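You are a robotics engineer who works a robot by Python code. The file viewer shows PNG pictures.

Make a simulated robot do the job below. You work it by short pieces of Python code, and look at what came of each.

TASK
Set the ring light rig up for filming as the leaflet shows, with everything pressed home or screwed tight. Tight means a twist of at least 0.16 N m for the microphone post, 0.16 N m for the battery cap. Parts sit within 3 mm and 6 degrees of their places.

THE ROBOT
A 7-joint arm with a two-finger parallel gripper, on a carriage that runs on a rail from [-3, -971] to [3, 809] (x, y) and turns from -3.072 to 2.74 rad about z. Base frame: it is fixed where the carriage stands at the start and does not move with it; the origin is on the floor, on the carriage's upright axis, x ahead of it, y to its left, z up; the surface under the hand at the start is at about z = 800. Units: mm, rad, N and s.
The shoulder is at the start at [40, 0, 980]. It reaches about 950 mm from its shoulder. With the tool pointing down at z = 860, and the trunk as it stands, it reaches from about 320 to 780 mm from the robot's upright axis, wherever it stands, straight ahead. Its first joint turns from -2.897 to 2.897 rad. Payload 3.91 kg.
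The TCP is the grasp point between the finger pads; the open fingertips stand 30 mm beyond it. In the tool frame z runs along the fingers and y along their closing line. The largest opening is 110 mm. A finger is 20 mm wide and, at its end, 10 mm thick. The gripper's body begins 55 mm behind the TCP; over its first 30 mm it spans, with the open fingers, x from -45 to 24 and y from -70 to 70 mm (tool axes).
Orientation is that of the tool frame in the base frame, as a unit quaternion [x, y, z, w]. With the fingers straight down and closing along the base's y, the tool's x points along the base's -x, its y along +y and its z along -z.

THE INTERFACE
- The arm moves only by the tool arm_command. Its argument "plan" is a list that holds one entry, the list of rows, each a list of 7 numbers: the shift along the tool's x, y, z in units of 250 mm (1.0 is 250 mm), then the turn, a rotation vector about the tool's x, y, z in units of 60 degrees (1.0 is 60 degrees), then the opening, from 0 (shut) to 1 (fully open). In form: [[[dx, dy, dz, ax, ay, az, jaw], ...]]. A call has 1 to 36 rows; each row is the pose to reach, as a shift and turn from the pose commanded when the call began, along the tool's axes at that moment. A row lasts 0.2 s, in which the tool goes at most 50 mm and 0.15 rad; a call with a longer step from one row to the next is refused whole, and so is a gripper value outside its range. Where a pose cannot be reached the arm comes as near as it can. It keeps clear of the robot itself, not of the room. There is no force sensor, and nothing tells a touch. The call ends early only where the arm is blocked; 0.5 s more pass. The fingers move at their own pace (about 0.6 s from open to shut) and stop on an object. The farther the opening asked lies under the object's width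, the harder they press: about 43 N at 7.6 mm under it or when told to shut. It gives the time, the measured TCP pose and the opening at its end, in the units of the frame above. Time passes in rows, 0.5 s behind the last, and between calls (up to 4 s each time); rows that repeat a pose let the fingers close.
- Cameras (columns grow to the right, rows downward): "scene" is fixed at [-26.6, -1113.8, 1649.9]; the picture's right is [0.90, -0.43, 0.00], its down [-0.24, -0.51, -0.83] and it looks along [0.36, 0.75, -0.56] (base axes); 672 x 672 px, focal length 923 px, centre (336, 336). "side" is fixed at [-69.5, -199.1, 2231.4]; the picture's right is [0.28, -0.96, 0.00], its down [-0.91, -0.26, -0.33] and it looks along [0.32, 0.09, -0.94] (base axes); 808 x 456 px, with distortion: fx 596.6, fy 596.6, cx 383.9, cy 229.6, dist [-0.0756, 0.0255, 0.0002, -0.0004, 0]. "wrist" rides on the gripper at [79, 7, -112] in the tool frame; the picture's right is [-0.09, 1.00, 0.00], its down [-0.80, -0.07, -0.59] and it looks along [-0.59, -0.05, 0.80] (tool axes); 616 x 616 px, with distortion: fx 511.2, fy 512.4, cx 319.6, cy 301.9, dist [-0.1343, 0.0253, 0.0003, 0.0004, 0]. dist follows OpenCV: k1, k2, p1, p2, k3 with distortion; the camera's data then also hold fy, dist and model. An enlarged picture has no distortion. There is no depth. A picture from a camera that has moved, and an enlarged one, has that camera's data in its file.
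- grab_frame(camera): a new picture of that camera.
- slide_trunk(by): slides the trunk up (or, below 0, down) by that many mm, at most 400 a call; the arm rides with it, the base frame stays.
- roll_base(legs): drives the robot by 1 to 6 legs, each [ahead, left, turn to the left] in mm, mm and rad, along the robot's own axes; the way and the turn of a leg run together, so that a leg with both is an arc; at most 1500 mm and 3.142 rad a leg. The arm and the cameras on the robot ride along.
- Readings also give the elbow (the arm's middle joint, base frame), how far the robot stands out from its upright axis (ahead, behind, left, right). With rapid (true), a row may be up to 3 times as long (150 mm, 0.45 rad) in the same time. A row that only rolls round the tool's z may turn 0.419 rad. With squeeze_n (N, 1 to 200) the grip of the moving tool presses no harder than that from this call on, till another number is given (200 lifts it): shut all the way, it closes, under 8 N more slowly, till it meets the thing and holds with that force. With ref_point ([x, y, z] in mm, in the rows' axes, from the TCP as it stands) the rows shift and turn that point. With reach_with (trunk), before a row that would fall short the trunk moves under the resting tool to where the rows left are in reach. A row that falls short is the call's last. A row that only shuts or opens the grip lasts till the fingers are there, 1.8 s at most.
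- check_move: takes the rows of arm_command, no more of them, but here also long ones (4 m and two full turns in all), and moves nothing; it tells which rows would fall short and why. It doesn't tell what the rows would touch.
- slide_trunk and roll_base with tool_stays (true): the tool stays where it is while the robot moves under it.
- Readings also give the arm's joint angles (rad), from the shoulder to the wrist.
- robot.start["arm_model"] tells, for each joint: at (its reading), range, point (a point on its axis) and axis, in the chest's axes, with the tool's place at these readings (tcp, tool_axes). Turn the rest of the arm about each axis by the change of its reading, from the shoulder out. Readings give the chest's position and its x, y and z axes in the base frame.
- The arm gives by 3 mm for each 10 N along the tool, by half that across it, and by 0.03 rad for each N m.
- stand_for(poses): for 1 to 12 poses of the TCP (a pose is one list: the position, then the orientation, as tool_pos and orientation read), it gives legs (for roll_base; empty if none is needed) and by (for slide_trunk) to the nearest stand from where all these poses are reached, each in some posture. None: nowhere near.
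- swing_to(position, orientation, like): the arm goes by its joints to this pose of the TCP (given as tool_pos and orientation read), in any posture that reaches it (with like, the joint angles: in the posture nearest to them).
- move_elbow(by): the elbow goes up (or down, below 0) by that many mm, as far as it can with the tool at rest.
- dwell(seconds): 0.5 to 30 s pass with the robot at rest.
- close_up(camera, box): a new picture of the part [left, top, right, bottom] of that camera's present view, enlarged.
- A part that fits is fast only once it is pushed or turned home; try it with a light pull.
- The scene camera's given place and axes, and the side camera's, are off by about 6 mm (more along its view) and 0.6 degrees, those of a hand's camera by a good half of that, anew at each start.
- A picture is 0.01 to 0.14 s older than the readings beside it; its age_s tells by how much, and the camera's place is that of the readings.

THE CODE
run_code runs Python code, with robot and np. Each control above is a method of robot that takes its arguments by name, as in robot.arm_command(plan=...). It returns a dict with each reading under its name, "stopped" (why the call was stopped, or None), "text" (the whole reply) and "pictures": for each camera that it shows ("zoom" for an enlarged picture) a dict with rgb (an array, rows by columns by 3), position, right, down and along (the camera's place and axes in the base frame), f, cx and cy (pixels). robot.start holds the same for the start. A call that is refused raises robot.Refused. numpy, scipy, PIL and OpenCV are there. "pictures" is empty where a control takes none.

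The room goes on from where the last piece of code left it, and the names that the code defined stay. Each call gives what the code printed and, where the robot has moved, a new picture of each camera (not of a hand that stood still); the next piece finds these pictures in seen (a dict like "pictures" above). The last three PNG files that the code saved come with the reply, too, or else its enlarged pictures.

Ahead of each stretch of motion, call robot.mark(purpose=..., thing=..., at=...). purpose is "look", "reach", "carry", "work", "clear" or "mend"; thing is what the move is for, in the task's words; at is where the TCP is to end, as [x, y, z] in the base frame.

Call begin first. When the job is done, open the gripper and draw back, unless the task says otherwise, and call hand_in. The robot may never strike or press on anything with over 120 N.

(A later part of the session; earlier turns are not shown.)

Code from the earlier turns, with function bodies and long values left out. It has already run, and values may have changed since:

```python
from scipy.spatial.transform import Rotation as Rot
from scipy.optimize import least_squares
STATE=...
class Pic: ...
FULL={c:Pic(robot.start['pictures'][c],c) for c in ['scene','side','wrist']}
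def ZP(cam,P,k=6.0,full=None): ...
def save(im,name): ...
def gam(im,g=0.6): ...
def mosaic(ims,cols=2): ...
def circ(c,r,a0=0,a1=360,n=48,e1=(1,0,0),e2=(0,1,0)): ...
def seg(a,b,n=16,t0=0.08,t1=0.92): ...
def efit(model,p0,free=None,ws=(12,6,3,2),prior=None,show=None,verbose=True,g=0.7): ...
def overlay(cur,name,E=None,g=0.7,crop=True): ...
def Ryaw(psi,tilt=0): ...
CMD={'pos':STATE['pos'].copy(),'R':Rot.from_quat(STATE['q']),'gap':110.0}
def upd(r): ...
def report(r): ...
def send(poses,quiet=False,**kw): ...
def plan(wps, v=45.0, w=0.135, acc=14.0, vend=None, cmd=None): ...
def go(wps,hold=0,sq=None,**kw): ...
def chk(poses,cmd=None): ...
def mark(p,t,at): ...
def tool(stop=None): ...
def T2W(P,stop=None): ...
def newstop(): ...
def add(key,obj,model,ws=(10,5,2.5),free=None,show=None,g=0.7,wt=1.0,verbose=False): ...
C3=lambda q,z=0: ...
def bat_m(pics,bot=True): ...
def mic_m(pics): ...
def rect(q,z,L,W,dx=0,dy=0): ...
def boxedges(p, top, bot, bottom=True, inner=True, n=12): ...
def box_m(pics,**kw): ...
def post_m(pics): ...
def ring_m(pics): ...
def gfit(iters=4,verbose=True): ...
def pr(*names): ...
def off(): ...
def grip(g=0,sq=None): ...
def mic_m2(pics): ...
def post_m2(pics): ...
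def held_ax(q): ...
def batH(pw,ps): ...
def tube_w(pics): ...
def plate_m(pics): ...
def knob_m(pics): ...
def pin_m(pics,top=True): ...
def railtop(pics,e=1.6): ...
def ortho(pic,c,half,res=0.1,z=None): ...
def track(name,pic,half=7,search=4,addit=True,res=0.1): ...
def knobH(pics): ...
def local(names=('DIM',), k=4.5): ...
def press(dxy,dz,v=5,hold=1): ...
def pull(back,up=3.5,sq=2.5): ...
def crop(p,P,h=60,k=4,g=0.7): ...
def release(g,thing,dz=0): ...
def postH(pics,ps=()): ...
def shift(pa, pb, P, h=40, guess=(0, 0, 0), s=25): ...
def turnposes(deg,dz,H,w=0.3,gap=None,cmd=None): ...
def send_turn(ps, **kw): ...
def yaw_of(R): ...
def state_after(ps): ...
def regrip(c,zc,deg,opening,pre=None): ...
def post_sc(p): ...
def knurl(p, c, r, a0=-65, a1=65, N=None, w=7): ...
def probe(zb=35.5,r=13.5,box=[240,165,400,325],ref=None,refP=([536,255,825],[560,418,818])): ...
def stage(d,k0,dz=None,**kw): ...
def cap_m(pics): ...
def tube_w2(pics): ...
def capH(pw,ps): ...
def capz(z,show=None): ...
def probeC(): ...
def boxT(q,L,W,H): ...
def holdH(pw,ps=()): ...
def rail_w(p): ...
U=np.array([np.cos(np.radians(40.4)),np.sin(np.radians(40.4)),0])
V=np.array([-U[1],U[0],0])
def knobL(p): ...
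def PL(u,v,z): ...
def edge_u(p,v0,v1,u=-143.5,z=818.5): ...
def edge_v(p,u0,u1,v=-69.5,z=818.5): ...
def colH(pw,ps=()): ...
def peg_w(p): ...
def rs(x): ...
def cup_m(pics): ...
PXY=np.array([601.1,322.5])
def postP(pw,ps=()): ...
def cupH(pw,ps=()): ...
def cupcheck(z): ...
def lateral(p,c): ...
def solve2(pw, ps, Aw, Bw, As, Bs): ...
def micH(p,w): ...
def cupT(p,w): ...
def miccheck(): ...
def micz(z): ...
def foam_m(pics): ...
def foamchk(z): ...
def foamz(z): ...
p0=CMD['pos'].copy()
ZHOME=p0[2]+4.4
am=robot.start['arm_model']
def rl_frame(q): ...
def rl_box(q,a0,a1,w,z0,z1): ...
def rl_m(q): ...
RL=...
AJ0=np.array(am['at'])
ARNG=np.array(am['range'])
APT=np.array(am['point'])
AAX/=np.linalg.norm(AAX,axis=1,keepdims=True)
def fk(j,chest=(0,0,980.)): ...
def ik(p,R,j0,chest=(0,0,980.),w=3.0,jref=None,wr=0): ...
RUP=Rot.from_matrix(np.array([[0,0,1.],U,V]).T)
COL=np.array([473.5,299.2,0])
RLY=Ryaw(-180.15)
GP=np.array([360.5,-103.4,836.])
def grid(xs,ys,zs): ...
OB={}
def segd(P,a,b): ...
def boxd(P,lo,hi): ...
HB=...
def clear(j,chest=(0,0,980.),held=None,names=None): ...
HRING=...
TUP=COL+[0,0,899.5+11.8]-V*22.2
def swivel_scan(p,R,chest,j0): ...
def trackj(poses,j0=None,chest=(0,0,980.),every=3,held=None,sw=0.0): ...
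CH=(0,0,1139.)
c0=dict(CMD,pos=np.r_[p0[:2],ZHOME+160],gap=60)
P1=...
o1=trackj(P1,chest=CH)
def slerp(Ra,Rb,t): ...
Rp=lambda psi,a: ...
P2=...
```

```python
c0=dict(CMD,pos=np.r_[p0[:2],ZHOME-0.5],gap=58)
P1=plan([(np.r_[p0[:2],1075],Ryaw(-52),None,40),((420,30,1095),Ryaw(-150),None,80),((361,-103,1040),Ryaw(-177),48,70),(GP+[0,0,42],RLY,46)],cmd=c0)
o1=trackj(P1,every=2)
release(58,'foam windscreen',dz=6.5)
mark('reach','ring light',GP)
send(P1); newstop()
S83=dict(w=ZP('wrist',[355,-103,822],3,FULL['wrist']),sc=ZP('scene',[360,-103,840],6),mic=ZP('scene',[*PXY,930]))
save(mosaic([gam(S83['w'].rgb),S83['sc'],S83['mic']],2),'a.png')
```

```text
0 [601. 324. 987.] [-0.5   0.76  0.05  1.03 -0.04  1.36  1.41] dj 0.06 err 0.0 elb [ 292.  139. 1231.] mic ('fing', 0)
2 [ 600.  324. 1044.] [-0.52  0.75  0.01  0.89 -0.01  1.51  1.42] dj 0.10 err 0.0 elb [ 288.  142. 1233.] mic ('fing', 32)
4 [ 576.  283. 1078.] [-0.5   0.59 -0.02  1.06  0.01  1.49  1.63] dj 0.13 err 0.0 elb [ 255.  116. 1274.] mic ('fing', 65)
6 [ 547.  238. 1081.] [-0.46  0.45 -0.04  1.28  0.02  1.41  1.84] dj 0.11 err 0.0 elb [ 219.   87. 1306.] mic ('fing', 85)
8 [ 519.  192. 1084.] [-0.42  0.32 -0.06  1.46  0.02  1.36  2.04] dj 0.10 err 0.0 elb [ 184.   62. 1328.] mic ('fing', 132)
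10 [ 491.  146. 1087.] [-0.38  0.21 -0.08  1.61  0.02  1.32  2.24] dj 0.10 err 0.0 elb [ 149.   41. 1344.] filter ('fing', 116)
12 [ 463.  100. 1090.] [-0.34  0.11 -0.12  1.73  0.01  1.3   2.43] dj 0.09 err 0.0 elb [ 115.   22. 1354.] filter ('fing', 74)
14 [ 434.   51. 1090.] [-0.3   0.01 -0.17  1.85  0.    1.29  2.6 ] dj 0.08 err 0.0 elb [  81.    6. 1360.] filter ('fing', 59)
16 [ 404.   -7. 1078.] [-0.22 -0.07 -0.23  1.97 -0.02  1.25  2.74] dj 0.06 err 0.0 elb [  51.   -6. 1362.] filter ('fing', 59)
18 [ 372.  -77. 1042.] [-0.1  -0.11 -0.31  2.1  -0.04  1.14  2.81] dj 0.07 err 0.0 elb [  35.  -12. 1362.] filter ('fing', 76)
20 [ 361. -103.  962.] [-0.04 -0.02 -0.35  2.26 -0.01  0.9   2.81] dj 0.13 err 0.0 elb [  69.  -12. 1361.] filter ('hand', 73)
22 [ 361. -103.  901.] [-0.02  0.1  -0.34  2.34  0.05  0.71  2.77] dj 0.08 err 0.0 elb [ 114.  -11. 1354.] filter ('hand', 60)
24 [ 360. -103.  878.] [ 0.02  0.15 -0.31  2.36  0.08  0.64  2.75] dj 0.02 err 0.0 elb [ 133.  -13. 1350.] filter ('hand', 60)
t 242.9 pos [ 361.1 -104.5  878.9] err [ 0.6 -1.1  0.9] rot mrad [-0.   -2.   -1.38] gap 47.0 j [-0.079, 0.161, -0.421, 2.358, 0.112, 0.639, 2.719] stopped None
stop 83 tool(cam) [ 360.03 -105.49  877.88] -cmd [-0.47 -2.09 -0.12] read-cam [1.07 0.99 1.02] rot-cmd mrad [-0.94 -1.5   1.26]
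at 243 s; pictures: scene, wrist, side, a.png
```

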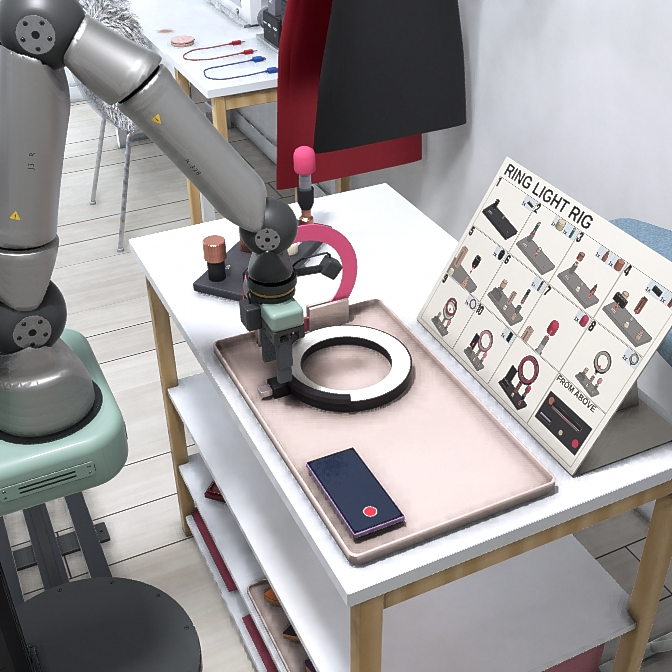

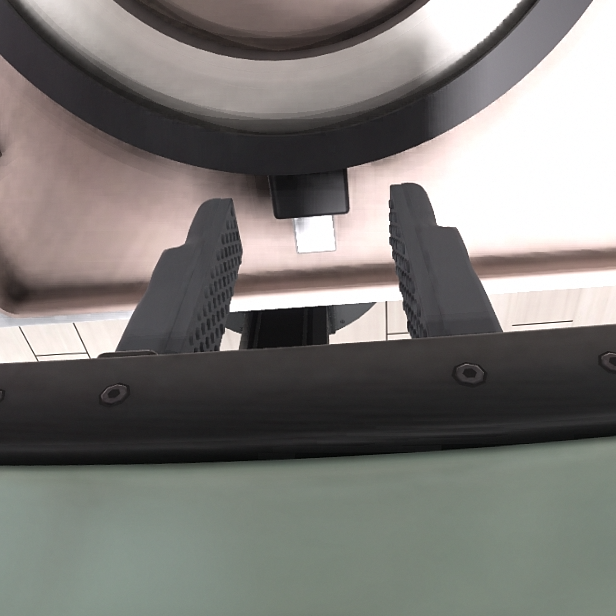

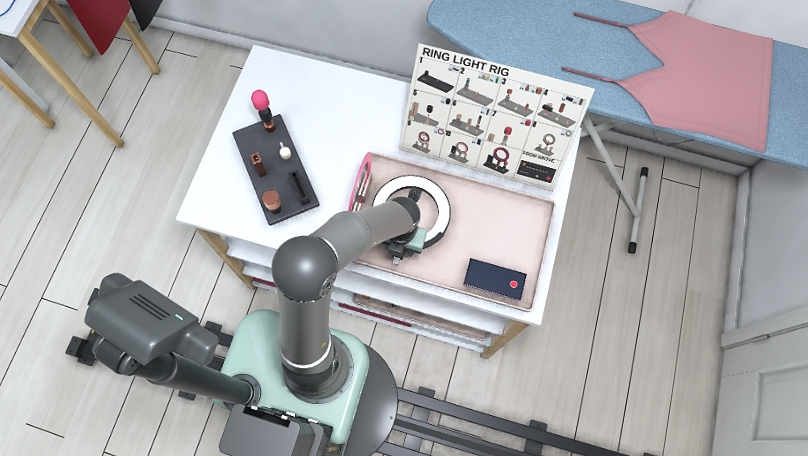

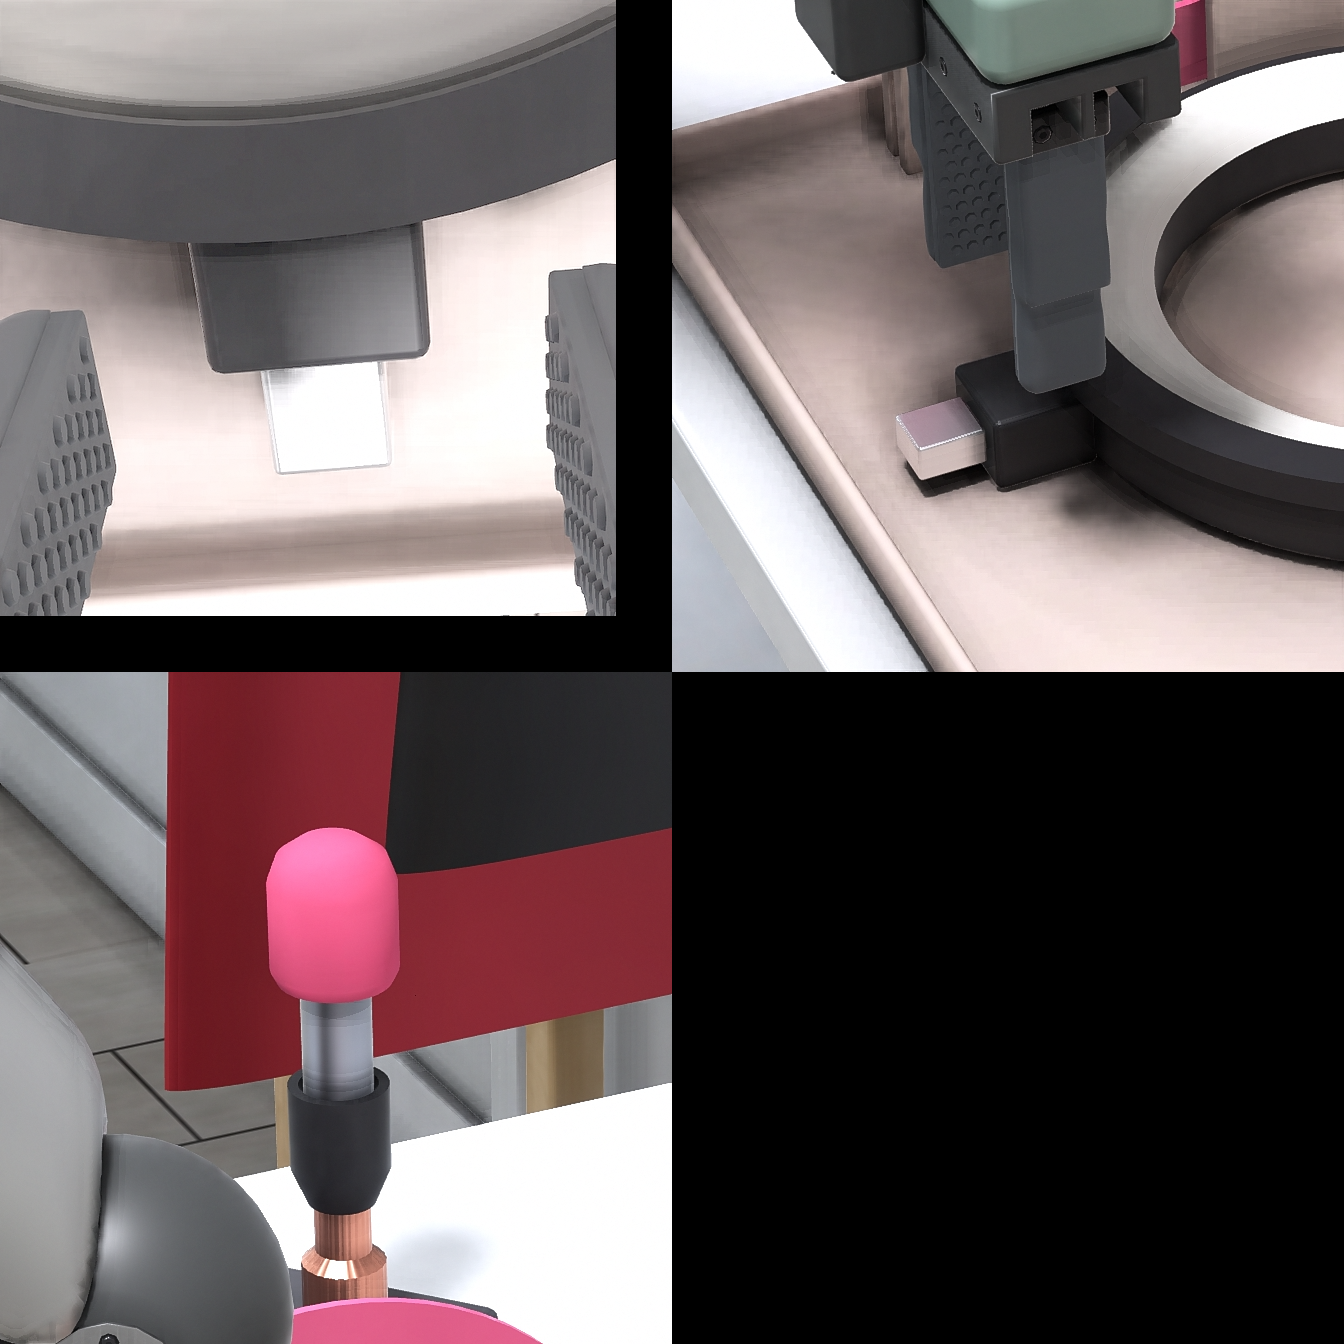

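```python
S83.update(sd_col=ZP('side',[473.5,299.2,899],8),sd_hold=ZP('side',[450.7,184.1,855],6),sd_plate=ZP('side',[496,273,860],2.6),wf=ZP('wrist',[365,-103,826],1.6,FULL['wrist']))
def rl_w(pics):
    def m(q):
        A,B,c=rl_frame(q); o=[]; K=lambda r,z,a0,a1,n=24:circ(c+[0,0,z],r,a0,a1,n,A,B); dz=q.get('dz',0)
        p=pics[0]
        t,b=rl_box(q,110,q['an'],q['wn'],803.8+dz,824+dz); o+=[(p,seg(t[3],t[2],12,0.2,0.9)),(p,seg(t[0],t[1],12,0.2,0.9)),(p,seg(t[3],t[0],16,0.15,0.85))]
        t,b=rl_box(q,q['an'],q['ap'],q['wp'],809+dz,819.2+dz); o+=[(p,seg(t[3],t[2],12,0.1,0.7)),(p,seg(t[0],t[1],12,0.1,0.7)),(p,seg(t[3],t[0],12,0.15,0.85))]
        for p,a in zip(pics,(17,32)): o+=[(p,K(104,834+dz,-a,-10)),(p,K(104,834+dz,10,a)),(p,K(91,834+dz,-a,a))]
        return o
    return m
RW=efit(rl_w([S83['w'],S83['wf']]),dict(RL,dz=0),free=['x','y','yaw','dz','an','wn','ap','wp'],ws=(14,7,3,2),prior=dict(dz=(0,0.7)))
overlay(efit.cur,'a.png')
A,B,c=rl_frame(RW); gp=c+A*113.8; print('grasp pt',gp,'tool',tool()[0],'delta',gp[:2]-tool()[0][:2])
save(mosaic([gam(S83['sd_col'].rgb),gam(S83['sd_hold'].rgb),S83['sd_plate']],2),'b.png')
# finger outline in the scene picture
p=S83['sc']; g=STATE['gap']/2
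overlay([(p,T2W(seg((s*10,g+10,28),(s*10,g+10,5),10,0,1))) for s in(-1,1)]+[(p,T2W(seg((-10,g+10,30),(10,g+10,30),10,0,1)))]+[(p,T2W(seg((-10,-g,28),(-10,-g,5),10,0,1))),(p,T2W(seg((-10,-g,30),(10,-g,30),10,0,1)))],'c.png');
```

```text
x=475.80(±0.15) y=-104.30(±0.08) yaw=179.86(±0.04) dz=4.64(±0.36) an=124.34(±0.06) wn=13.42(±0.05) ap=141.54(±0.09) wp=6.95(±0.04) | n 214 med 0.36
grasp pt [ 362.   -104.02    0.  ] tool [ 360.03 -105.49  877.88] delta [1.96 1.47]
at 243 s; pictures: a.png, b.png, c.png
```

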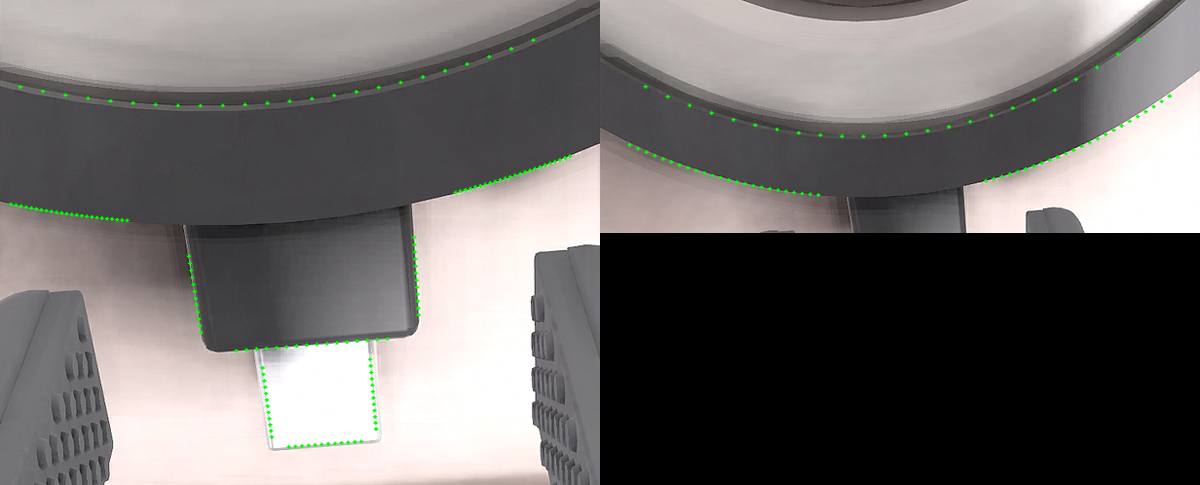

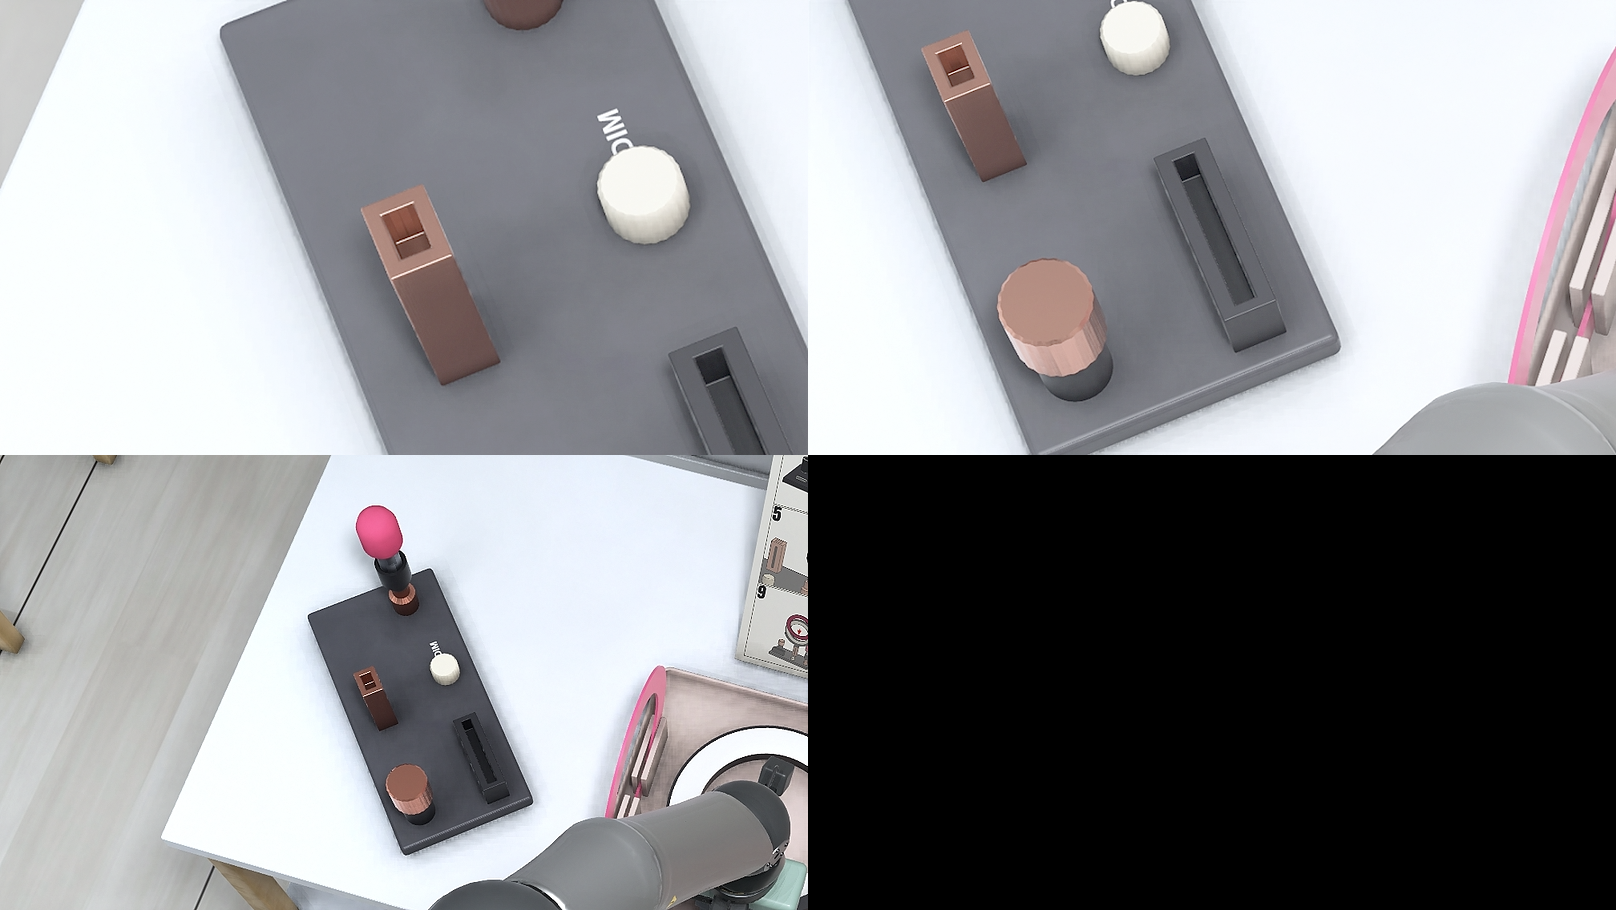

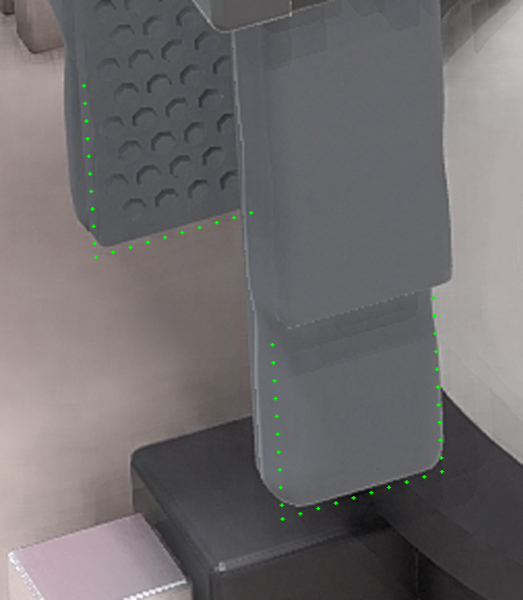

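```python
def rl_w2(pics):
    def m(q):
        A,B,c=rl_frame(q); o=[]; K=lambda r,z,a0,a1,n=24:circ(c+[0,0,z],r,a0,a1,n,A,B); dz=q.get('dz',0)
        p=pics[0]
        t,b=rl_box(q,110,q['an'],q['wn'],803.8+dz,823.7+dz); o+=[(p,seg(t[3],t[2],12,0.2,0.9)),(p,seg(t[0],t[1],12,0.2,0.9)),(p,seg(t[3],t[0],16,0.15,0.85))]
        for p,a in zip(pics,(17,32)): o+=[(p,K(q['rl'],834+dz,-a,-10)),(p,K(q['rl'],834+dz,10,a))]
        return o
    return m
RW=efit(rl_w2([S83['w'],S83['wf']]),dict(RL,dz=0,rl=104),free=['x','y','yaw','an','wn'],ws=(14,7,3,2))
overlay(efit.cur,'a.png')
A,B,c=rl_frame(RW); gp=c+A*113.8; print('grasp pt',gp,'tool',tool()[0],'delta',gp[:2]-tool()[0][:2])
lipz=ZP('wrist',[384,-103,830],6,FULL['wrist']); S83['lip']=lipz
o=overlay([(lipz,circ(c+[0,0,z],91,-6,6,8,A,B)) for z in(834,831.5,824)],'b.png',crop=False)
```

```text
x=473.80(±0.02) y=-103.92(±0.07) yaw=179.89(±0.04) an=124.83(±0.04) wn=13.81(±0.04) | n 136 med 0.25
grasp pt [ 360.  -103.7    0. ] tool [ 360.03 -105.49  877.88] delta [-0.04  1.79]
at 243 s; pictures: a.png, b.png
```

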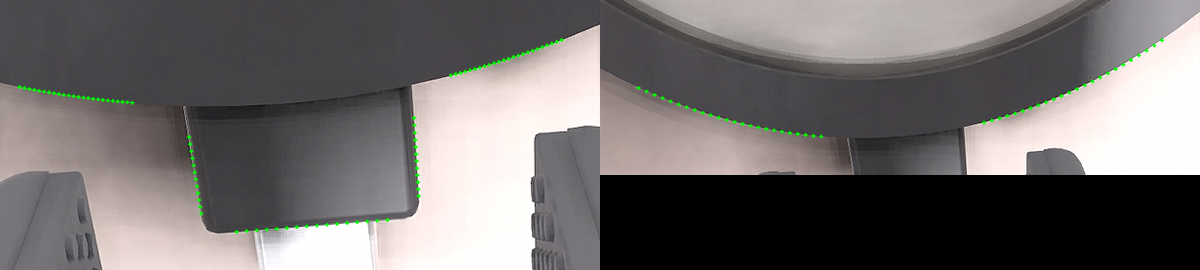

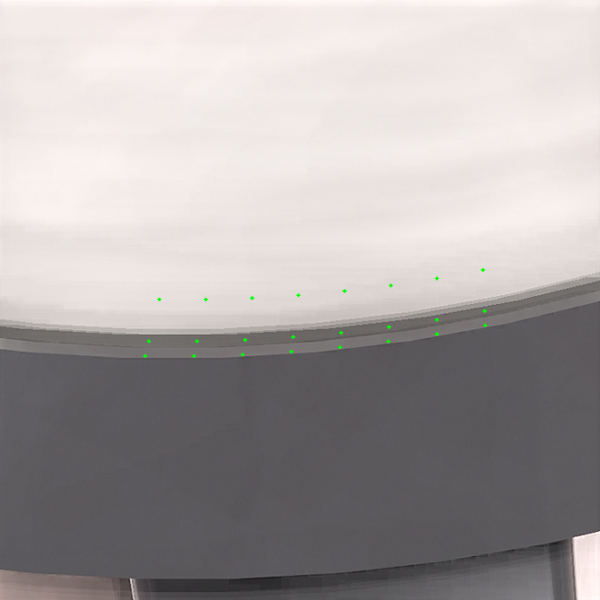

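```python
g=np.array([360.6,-101.8,835.5]); mark('reach','ring light',g)
go([(g,RLY,42)],v=20,acc=9); newstop()
S84=dict(w=ZP('wrist',[358,-103,824],2.6,FULL['wrist']),sc=ZP('scene',[360,-103,820],8))
p=S84['w']
RW=efit(lambda q:(lambda A,B,c:[(p,circ(c+[0,0,834],104,-6,6,12,A,B))]+(lambda t,b:[(p,seg(t[3],t[2],12,0.2,0.9)),(p,seg(t[0],t[1],12,0.2,0.9)),(p,seg(t[3],t[0],16,0.15,0.85))])(*rl_box(q,112,q['an'],q['wn'],803.8,823.7)))(*rl_frame(q)),RW,free=['x','y'],ws=(14,7,3,2)); cur=efit.cur
A,B,c=rl_frame(RW); gp=c+A*113.7; print('delta',gp[:2]-tool()[0][:2])
p=S84['sc']; g2=STATE['gap']/2
overlay(cur+[(p,T2W(seg((s*10,g2+10,28),(s*10,g2+10,5),10,0,1))) for s in(-1,1)],'a.png',crop=False);
```

```text
5 rows
t 244.3 pos [ 362.3 -101.6  834.7] err [ 1.7  0.2 -0.8] rot mrad [-0.   -2.    0.62] gap 42.9 j [-0.044, 0.271, -0.38, 2.389, 0.209, 0.508, 2.635] stopped None
stop 84 tool(cam) [ 361.4  -103.63  835.71] -cmd [ 0.8  -1.83  0.21] read-cam [ 0.9   2.03 -1.01] rot-cmd mrad [ 0.65 -1.22  1.47]
x=473.88(±0.04) y=-104.90(±0.03) | n 52 med 0.26
delta [-1.22 -1.06]
at 244 s; pictures: scene, wrist, side, a.png
```

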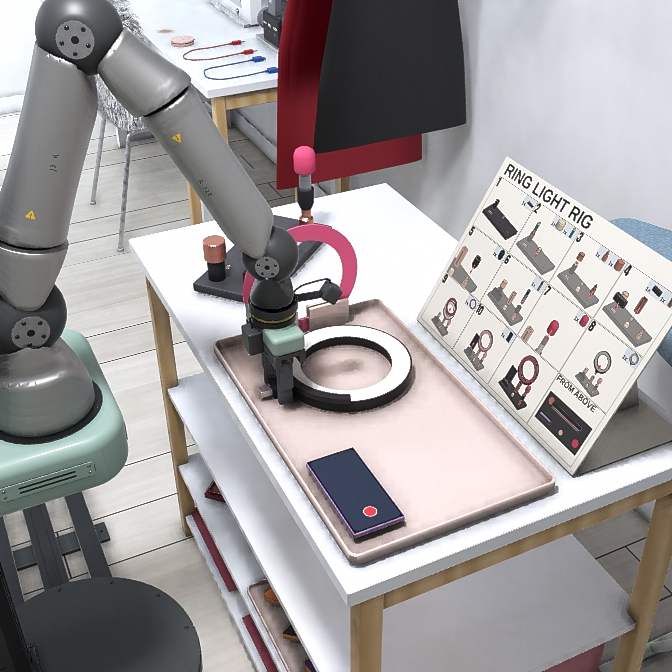

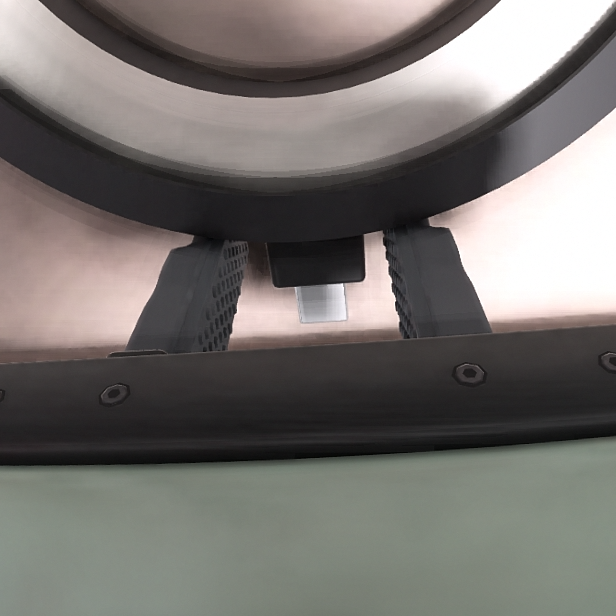

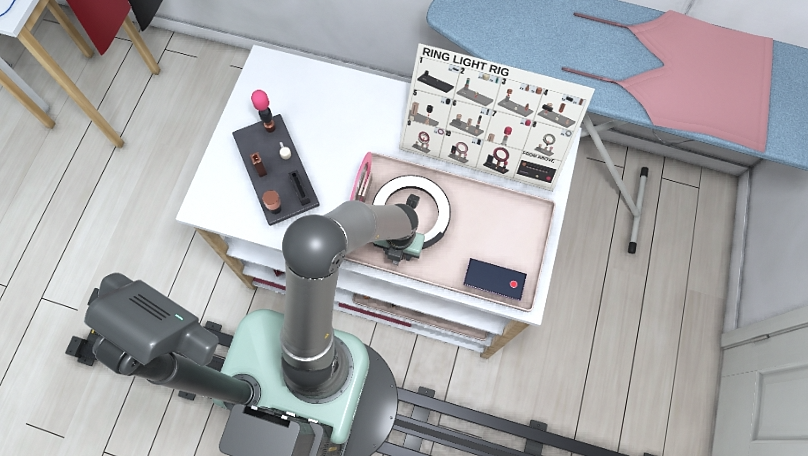

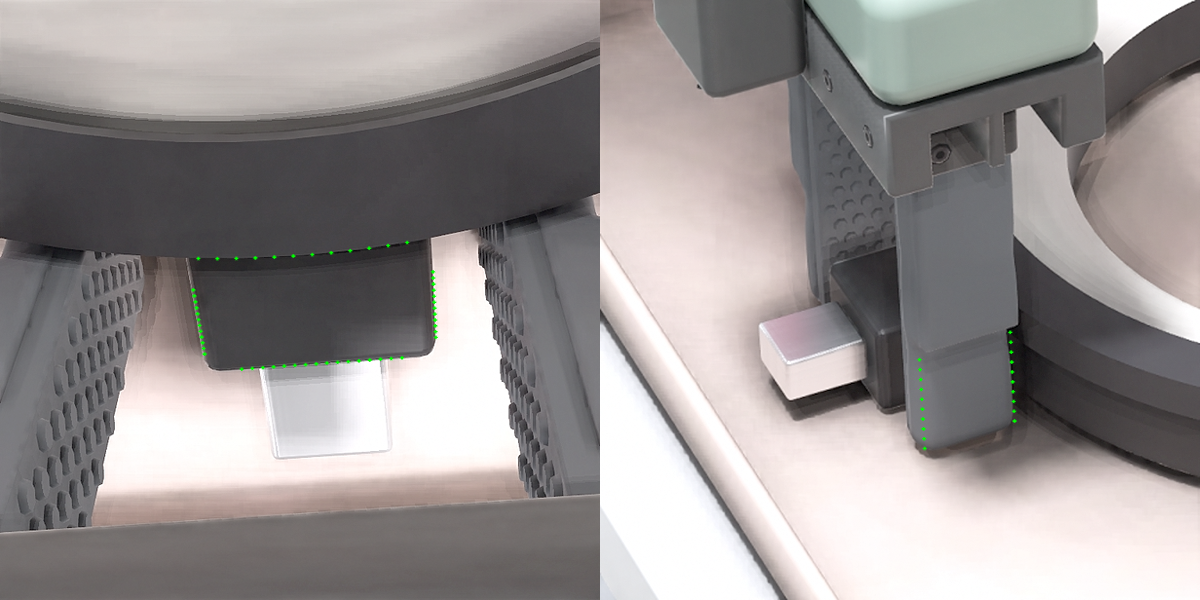

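```python
g=CMD['pos']+[-1.1,-0.9,0]; mark('reach','ring light',g)
send([(g,RLY,36),(g,RLY,0),(g,RLY,0),(g,RLY,0)])
newstop(); S85=dict(w=ZP('wrist',[365,-103,826],1.6,FULL['wrist']),w2=ZP('wrist',[355,-103,824],2.6,FULL['wrist']),sc=ZP('scene',[460,-104,830],4))
mark('carry','ring light',TUP)
go([(g+[0,0,16],)],v=10,acc=6); newstop()
S86=dict(w=ZP('wrist',[365,-103,842],1.6,FULL['wrist']),w2=ZP('wrist',[355,-103,840],2.6,FULL['wrist']),sc=ZP('scene',[460,-104,830],4),sd=ZP('side',[460,-104,820],3.6))
def ringpose(q):
    R=Rot.from_rotvec([q['tx']*1e-3,q['ty']*1e-3,0]); return np.array([q['x'],q['y'],q['z']]),R.apply([-1,0,0]),R.apply([0,-1,0])
for S,z in((S85,823.5),(S86,838)):
    p=S['sc']
    q=efit(lambda q:(lambda c,A,B:[(p,circ(c,69.8,a,a+70,20,A,B)) for a in(30,110,190)]+[(p,circ(c,97.5,100,200,24,A,B))])(*ringpose(q)),dict(x=474,y=-104,z=z,tx=0,ty=0),ws=(20,10,4,2),prior=dict(x=(474,0.5),y=(-104,0.5),tx=(0,3)))
overlay(efit.cur,'b.png')
save(mosaic([S85['w2'],S86['w2'],S85['sc'],S86['sc']],2),'a.png')
```

```text
t 245.4 pos [ 359.4 -102.9  835.6] err [-0.1 -0.2  0.1] rot mrad [-0.01 -4.    2.62] gap 27.3 j [-0.042, 0.269, -0.382, 2.393, 0.209, 0.504, 2.63] stopped None
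stop 85 tool(cam) [ 359.89 -103.82  835.23] -cmd [ 0.39 -1.12 -0.27] read-cam [-0.49  0.92  0.37] rot-cmd mrad [ 0.23 -2.14  3.32]
4 rows
t 246.5 pos [ 360.  -101.3  851.3] err [ 0.5  1.4 -0.2] rot mrad [0.   2.   0.62] gap 27.3 j [-0.066, 0.227, -0.407, 2.381, 0.166, 0.562, 2.67] stopped None
stop 86 tool(cam) [ 358.35 -104.81  851.56] -cmd [-1.15 -2.11  0.06] read-cam [ 1.65  3.51 -0.26] rot-cmd mrad [-0.63  4.54  1.9 ]
x=473.51(±0.51) y=-103.85(±0.81) z=819.85(±0.75) tx=0.79(±3.43) ty=-62.68(±3.14) | n 68 med 0.52
x=473.31(±0.50) y=-103.86(±0.80) z=835.10(±0.73) tx=0.55(±3.37) ty=-53.17(±3.13) | n 67 med 0.48
at 247 s; pictures: scene, wrist, side, b.png, a.png
```

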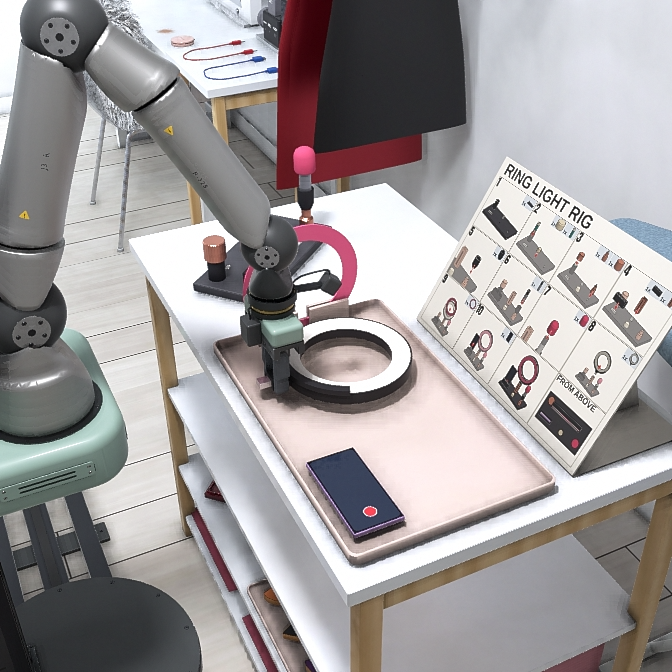

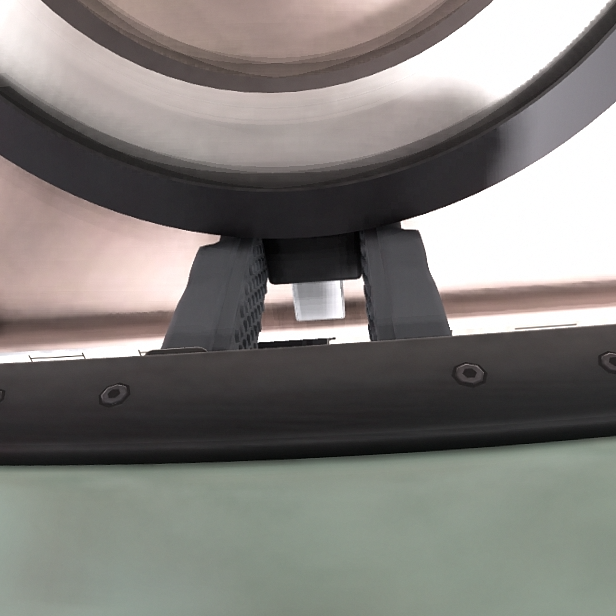

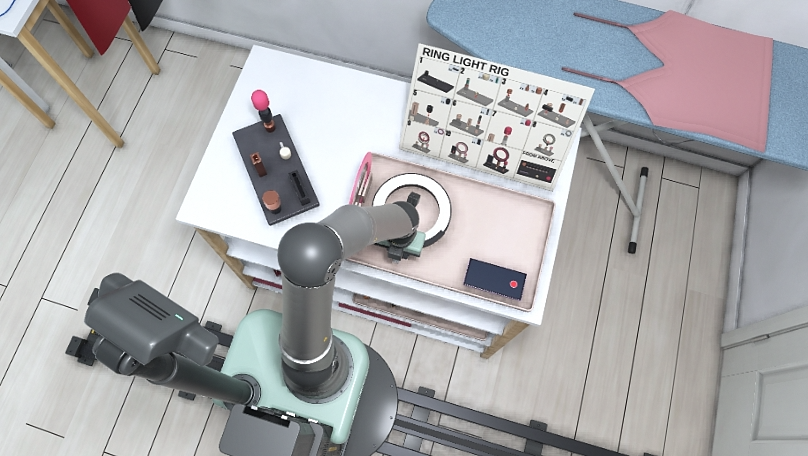

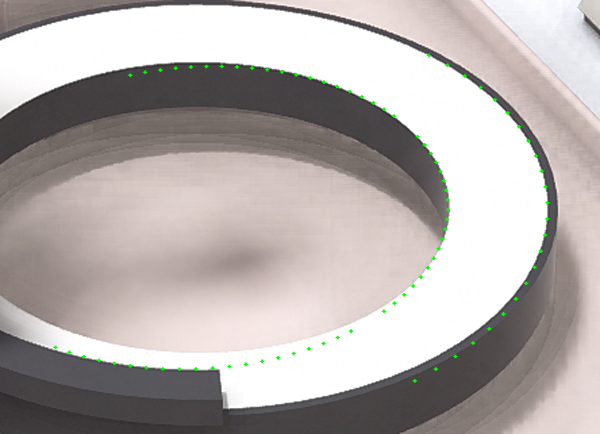

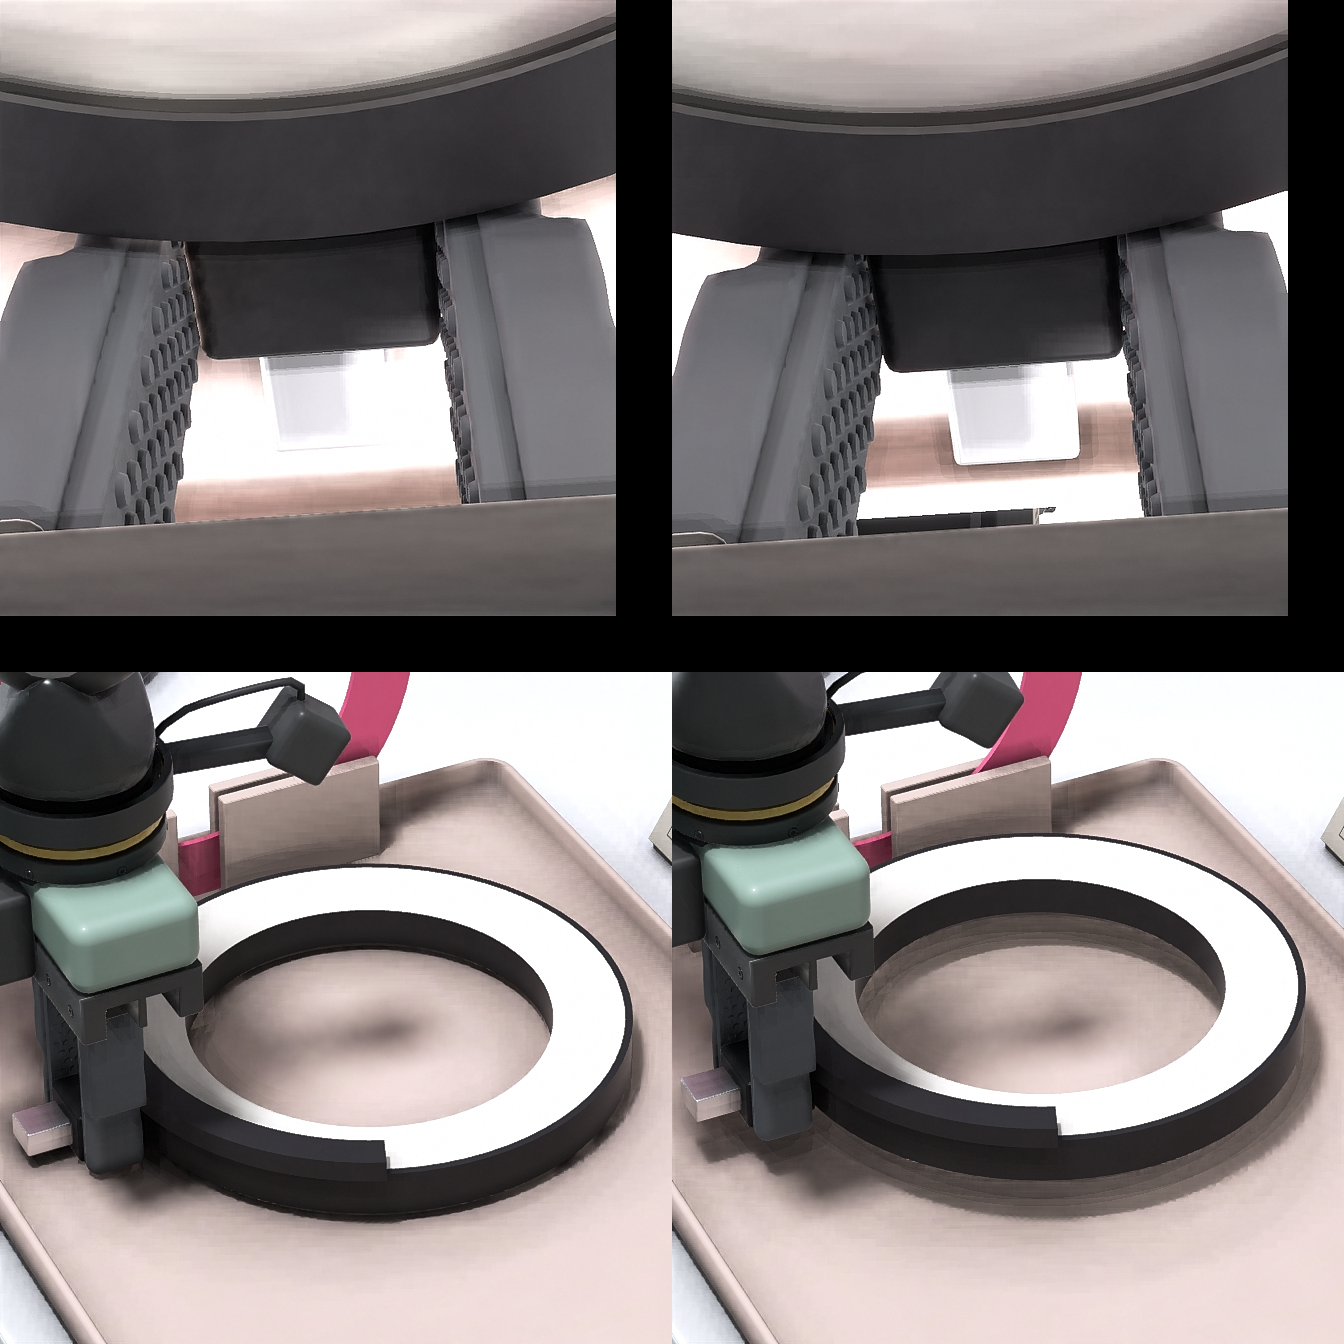

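```python
mark('carry','ring light',TUP)
r=robot.slide_trunk(by=158); upd(r); print(r['text'])
CMD['pos']=CMD['pos']+[0,0,158]; report(r); newstop()
CH=tuple(r['chest position']); print(CH)
P2=plan([((395,-100,1085),Ryaw(-176,8),None,40),((465,0,1120),Ryaw(-128,30),None,80),((495,150,1115),Ryaw(-80,62),None,80),(TUP+[0,0,190],Ryaw(-53,85),None,70),(TUP+[0,0,100],RUP)])
o2=trackj(P2,None,CH,2,HRING)
chk(P2+[(TUP+[0,0,z],RUP,0) for z in(60,20,-8)]);
```

```text
t: 249.0
tool_pos: [360.2, -103.5, 1008.4]
orientation: [1.0, -0.001, -0.001, -0.001]
finger_gap: 27.3
joint angles: [-0.07, 0.227, -0.412, 2.381, 0.169, 0.564, 2.667]
elbow: [160.1, -7.6, 1500.9]
trunk travel left (down, up): [-583.0, 7.0]
robot x, y, heading: [-2.1, -0.8, -0.001]
stands out: [463.0, 209.0, 1019.0, 1182.0]
chest position: [0.7, 0.0, 1136.8]
chest axes: [[1.0, 0.0, 0.0], [0.0, 1.0, 0.0], [0.0, 0.0, 1.0]]
t 249.0 pos [ 360.2 -103.5 1008.4] err [ 0.7 -0.8 -1.1] rot mrad [2.   2.   0.62] gap 27.3 j [-0.07, 0.227, -0.412, 2.381, 0.169, 0.564, 2.667] stopped None
stop 87 tool(cam) [ 359.08 -103.84 1008.04] -cmd [-0.42 -1.14 -1.46] read-cam [1.12 0.34 0.36] rot-cmd mrad [-0.04  4.23  3.09]
(0.7, 0.0, 1136.8)
0 [ 363. -102. 1017.] [-0.05  0.2  -0.38  2.38  0.15  0.57  2.68] dj 0.03 err 0.0 elb [ 151.   -9. 1502.] filter ('held', 31)
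2 [ 388.  -98. 1066.] [-0.03  0.09 -0.35  2.32  0.13  0.64  2.66] dj 0.06 err 0.0 elb [ 111.  -11. 1512.] filter ('held', 51)
4 [ 414.  -73. 1094.] [-0.02  0.05 -0.31  2.29  0.29  0.64  2.35] dj 0.17 err 0.0 elb [  95.  -10. 1515.] filter ('held', 79)
6 [ 434.  -44. 1104.] [-0.01  0.06 -0.27  2.27  0.5   0.66  1.98] dj 0.18 err 0.0 elb [  98.  -10. 1514.] filter ('held', 87)
8 [ 452.  -13. 1112.] [ 0.03  0.09 -0.22  2.23  0.7   0.72  1.62] dj 0.18 err 0.0 elb [ 111.  -10. 1512.] filter ('fing', 85)
10 [ 466.   22. 1117.] [ 0.07  0.15 -0.16  2.19  0.87  0.84  1.32] dj 0.14 err 0.0 elb [ 134.  -12. 1507.] filter ('held', 79)
12 [ 477.   60. 1118.] [ 0.11  0.24 -0.08  2.12  0.97  0.99  1.09] dj 0.11 err 0.0 elb [ 166.  -17. 1497.] filter ('held', 83)
14 [ 484.  100. 1117.] [ 0.13  0.35 -0.    2.04  1.03  1.14  0.92] dj 0.08 err 0.0 elb [ 204.  -22. 1482.] filter ('held', 107)
16 [ 490.  143. 1114.] [0.11 0.47 0.04 1.94 1.06 1.3  0.8 ] dj 0.08 err 0.0 elb [ 245.  -20. 1459.] filter ('hand', 105)
18 [ 492.  193. 1110.] [0.02 0.61 0.06 1.81 1.08 1.47 0.72] dj 0.09 err 0.0 elb [ 288.   -4. 1427.] filter ('hand', 109)
20 [ 490.  247. 1102.] [-0.09  0.76  0.05  1.66  1.12  1.65  0.69] dj 0.09 err 0.0 elb [ 329.   29. 1386.] mic ('hand', 114)
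22 [ 488.  282. 1057.] [-0.19  0.96  0.03  1.5   1.15  1.8   0.62] dj 0.10 err 0.0 elb [ 368.   64. 1323.] mic ('hand', 42)
24 [ 488.  282. 1017.] [-0.21  1.07  0.01  1.45  1.16  1.84  0.57] dj 0.04 err 0.0 elb [ 384.   73. 1288.] mic ('hand', 24)
25 [ 488.  282. 1011.] [-0.21  1.08  0.    1.44  1.16  1.85  0.56] dj 0.02 err 0.0 elb [ 386.   74. 1282.] mic ('hand', 24)
every row is in reach
at 249 s; pictures: scene, wrist, side
```

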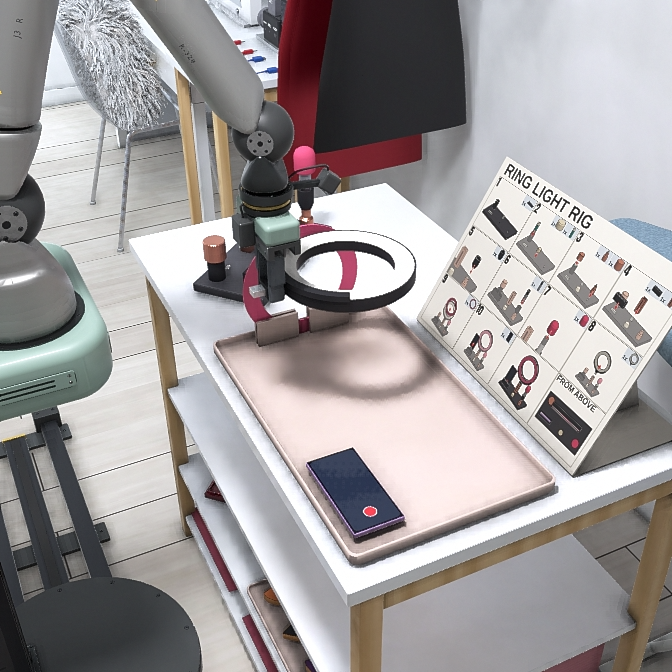

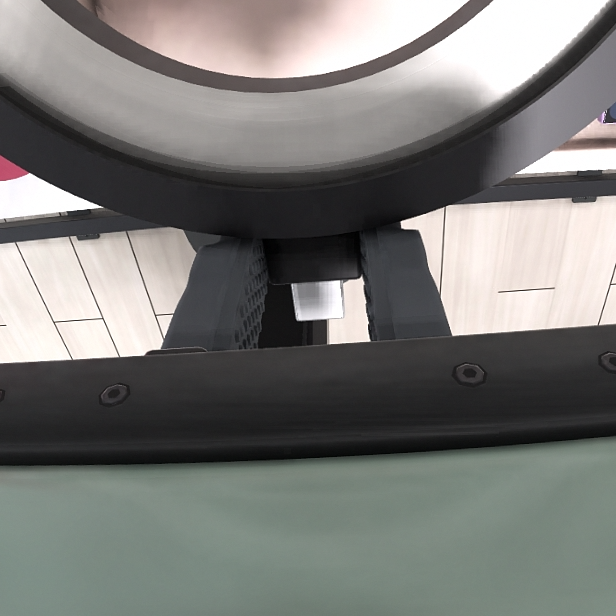

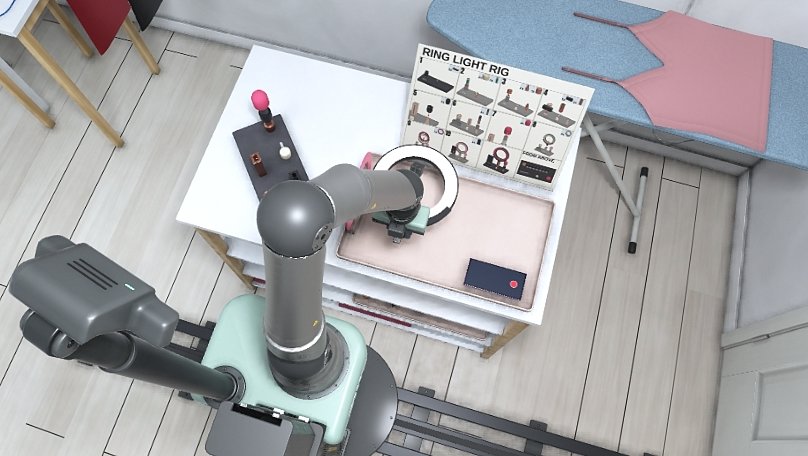

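```python
CMD['pos'][2]=1008.4
P2=plan([((395,-100,1085),Ryaw(-176,8),None,40),((465,0,1120),Ryaw(-128,30),None,80),((495,150,1115),Ryaw(-80,62),None,80),(TUP+[0,0,190],Ryaw(-53,85),None,70),(TUP+[0,0,95],RUP)],w=0.125)
mark('carry','ring light',TUP)
r=send(P2); newstop(); print(r['elbow'],r['chest position'],clear(STATE['j'],tuple(r['chest position']),HRING))
S88=dict(w=ZP('wrist',T2W([-15,0,20]),2.6,FULL['wrist']),sc=ZP('scene',COL+[0,0,960],4),sd=ZP('side',[540,260,980],2.5))
save(mosaic([gam(S88['w'].rgb),S88['sc'],S88['sd']],2),'a.png')
```

```text
t 254.7 pos [ 488.8  282.7 1006.7] err [0.91 0.41 0.4 ] rot mrad [-6.22 -3.36 -5.95] gap 27.3 j [-0.079, 1.101, 0.208, 1.431, 1.031, 1.731, 0.625] stopped None
stop 88 tool(cam) [ 488.88  280.63 1006.52] -cmd [ 0.99 -1.67  0.22] read-cam [-0.08  2.07  0.18] rot-cmd mrad [-5.91 -3.28 -1.44]
[397.1, 35.0, 1274.4] [0.7, 0.0, 1136.8] {'filter': ('fore', 81), 'board': ('fore', 148), 'mic': ('hand', 23), 'cap': ('hand', 100), 'holder': ('hand', 100), 'knob': ('hand', 115), 'self': ('held', 120)}
at 255 s; pictures: scene, wrist, side, a.png
```

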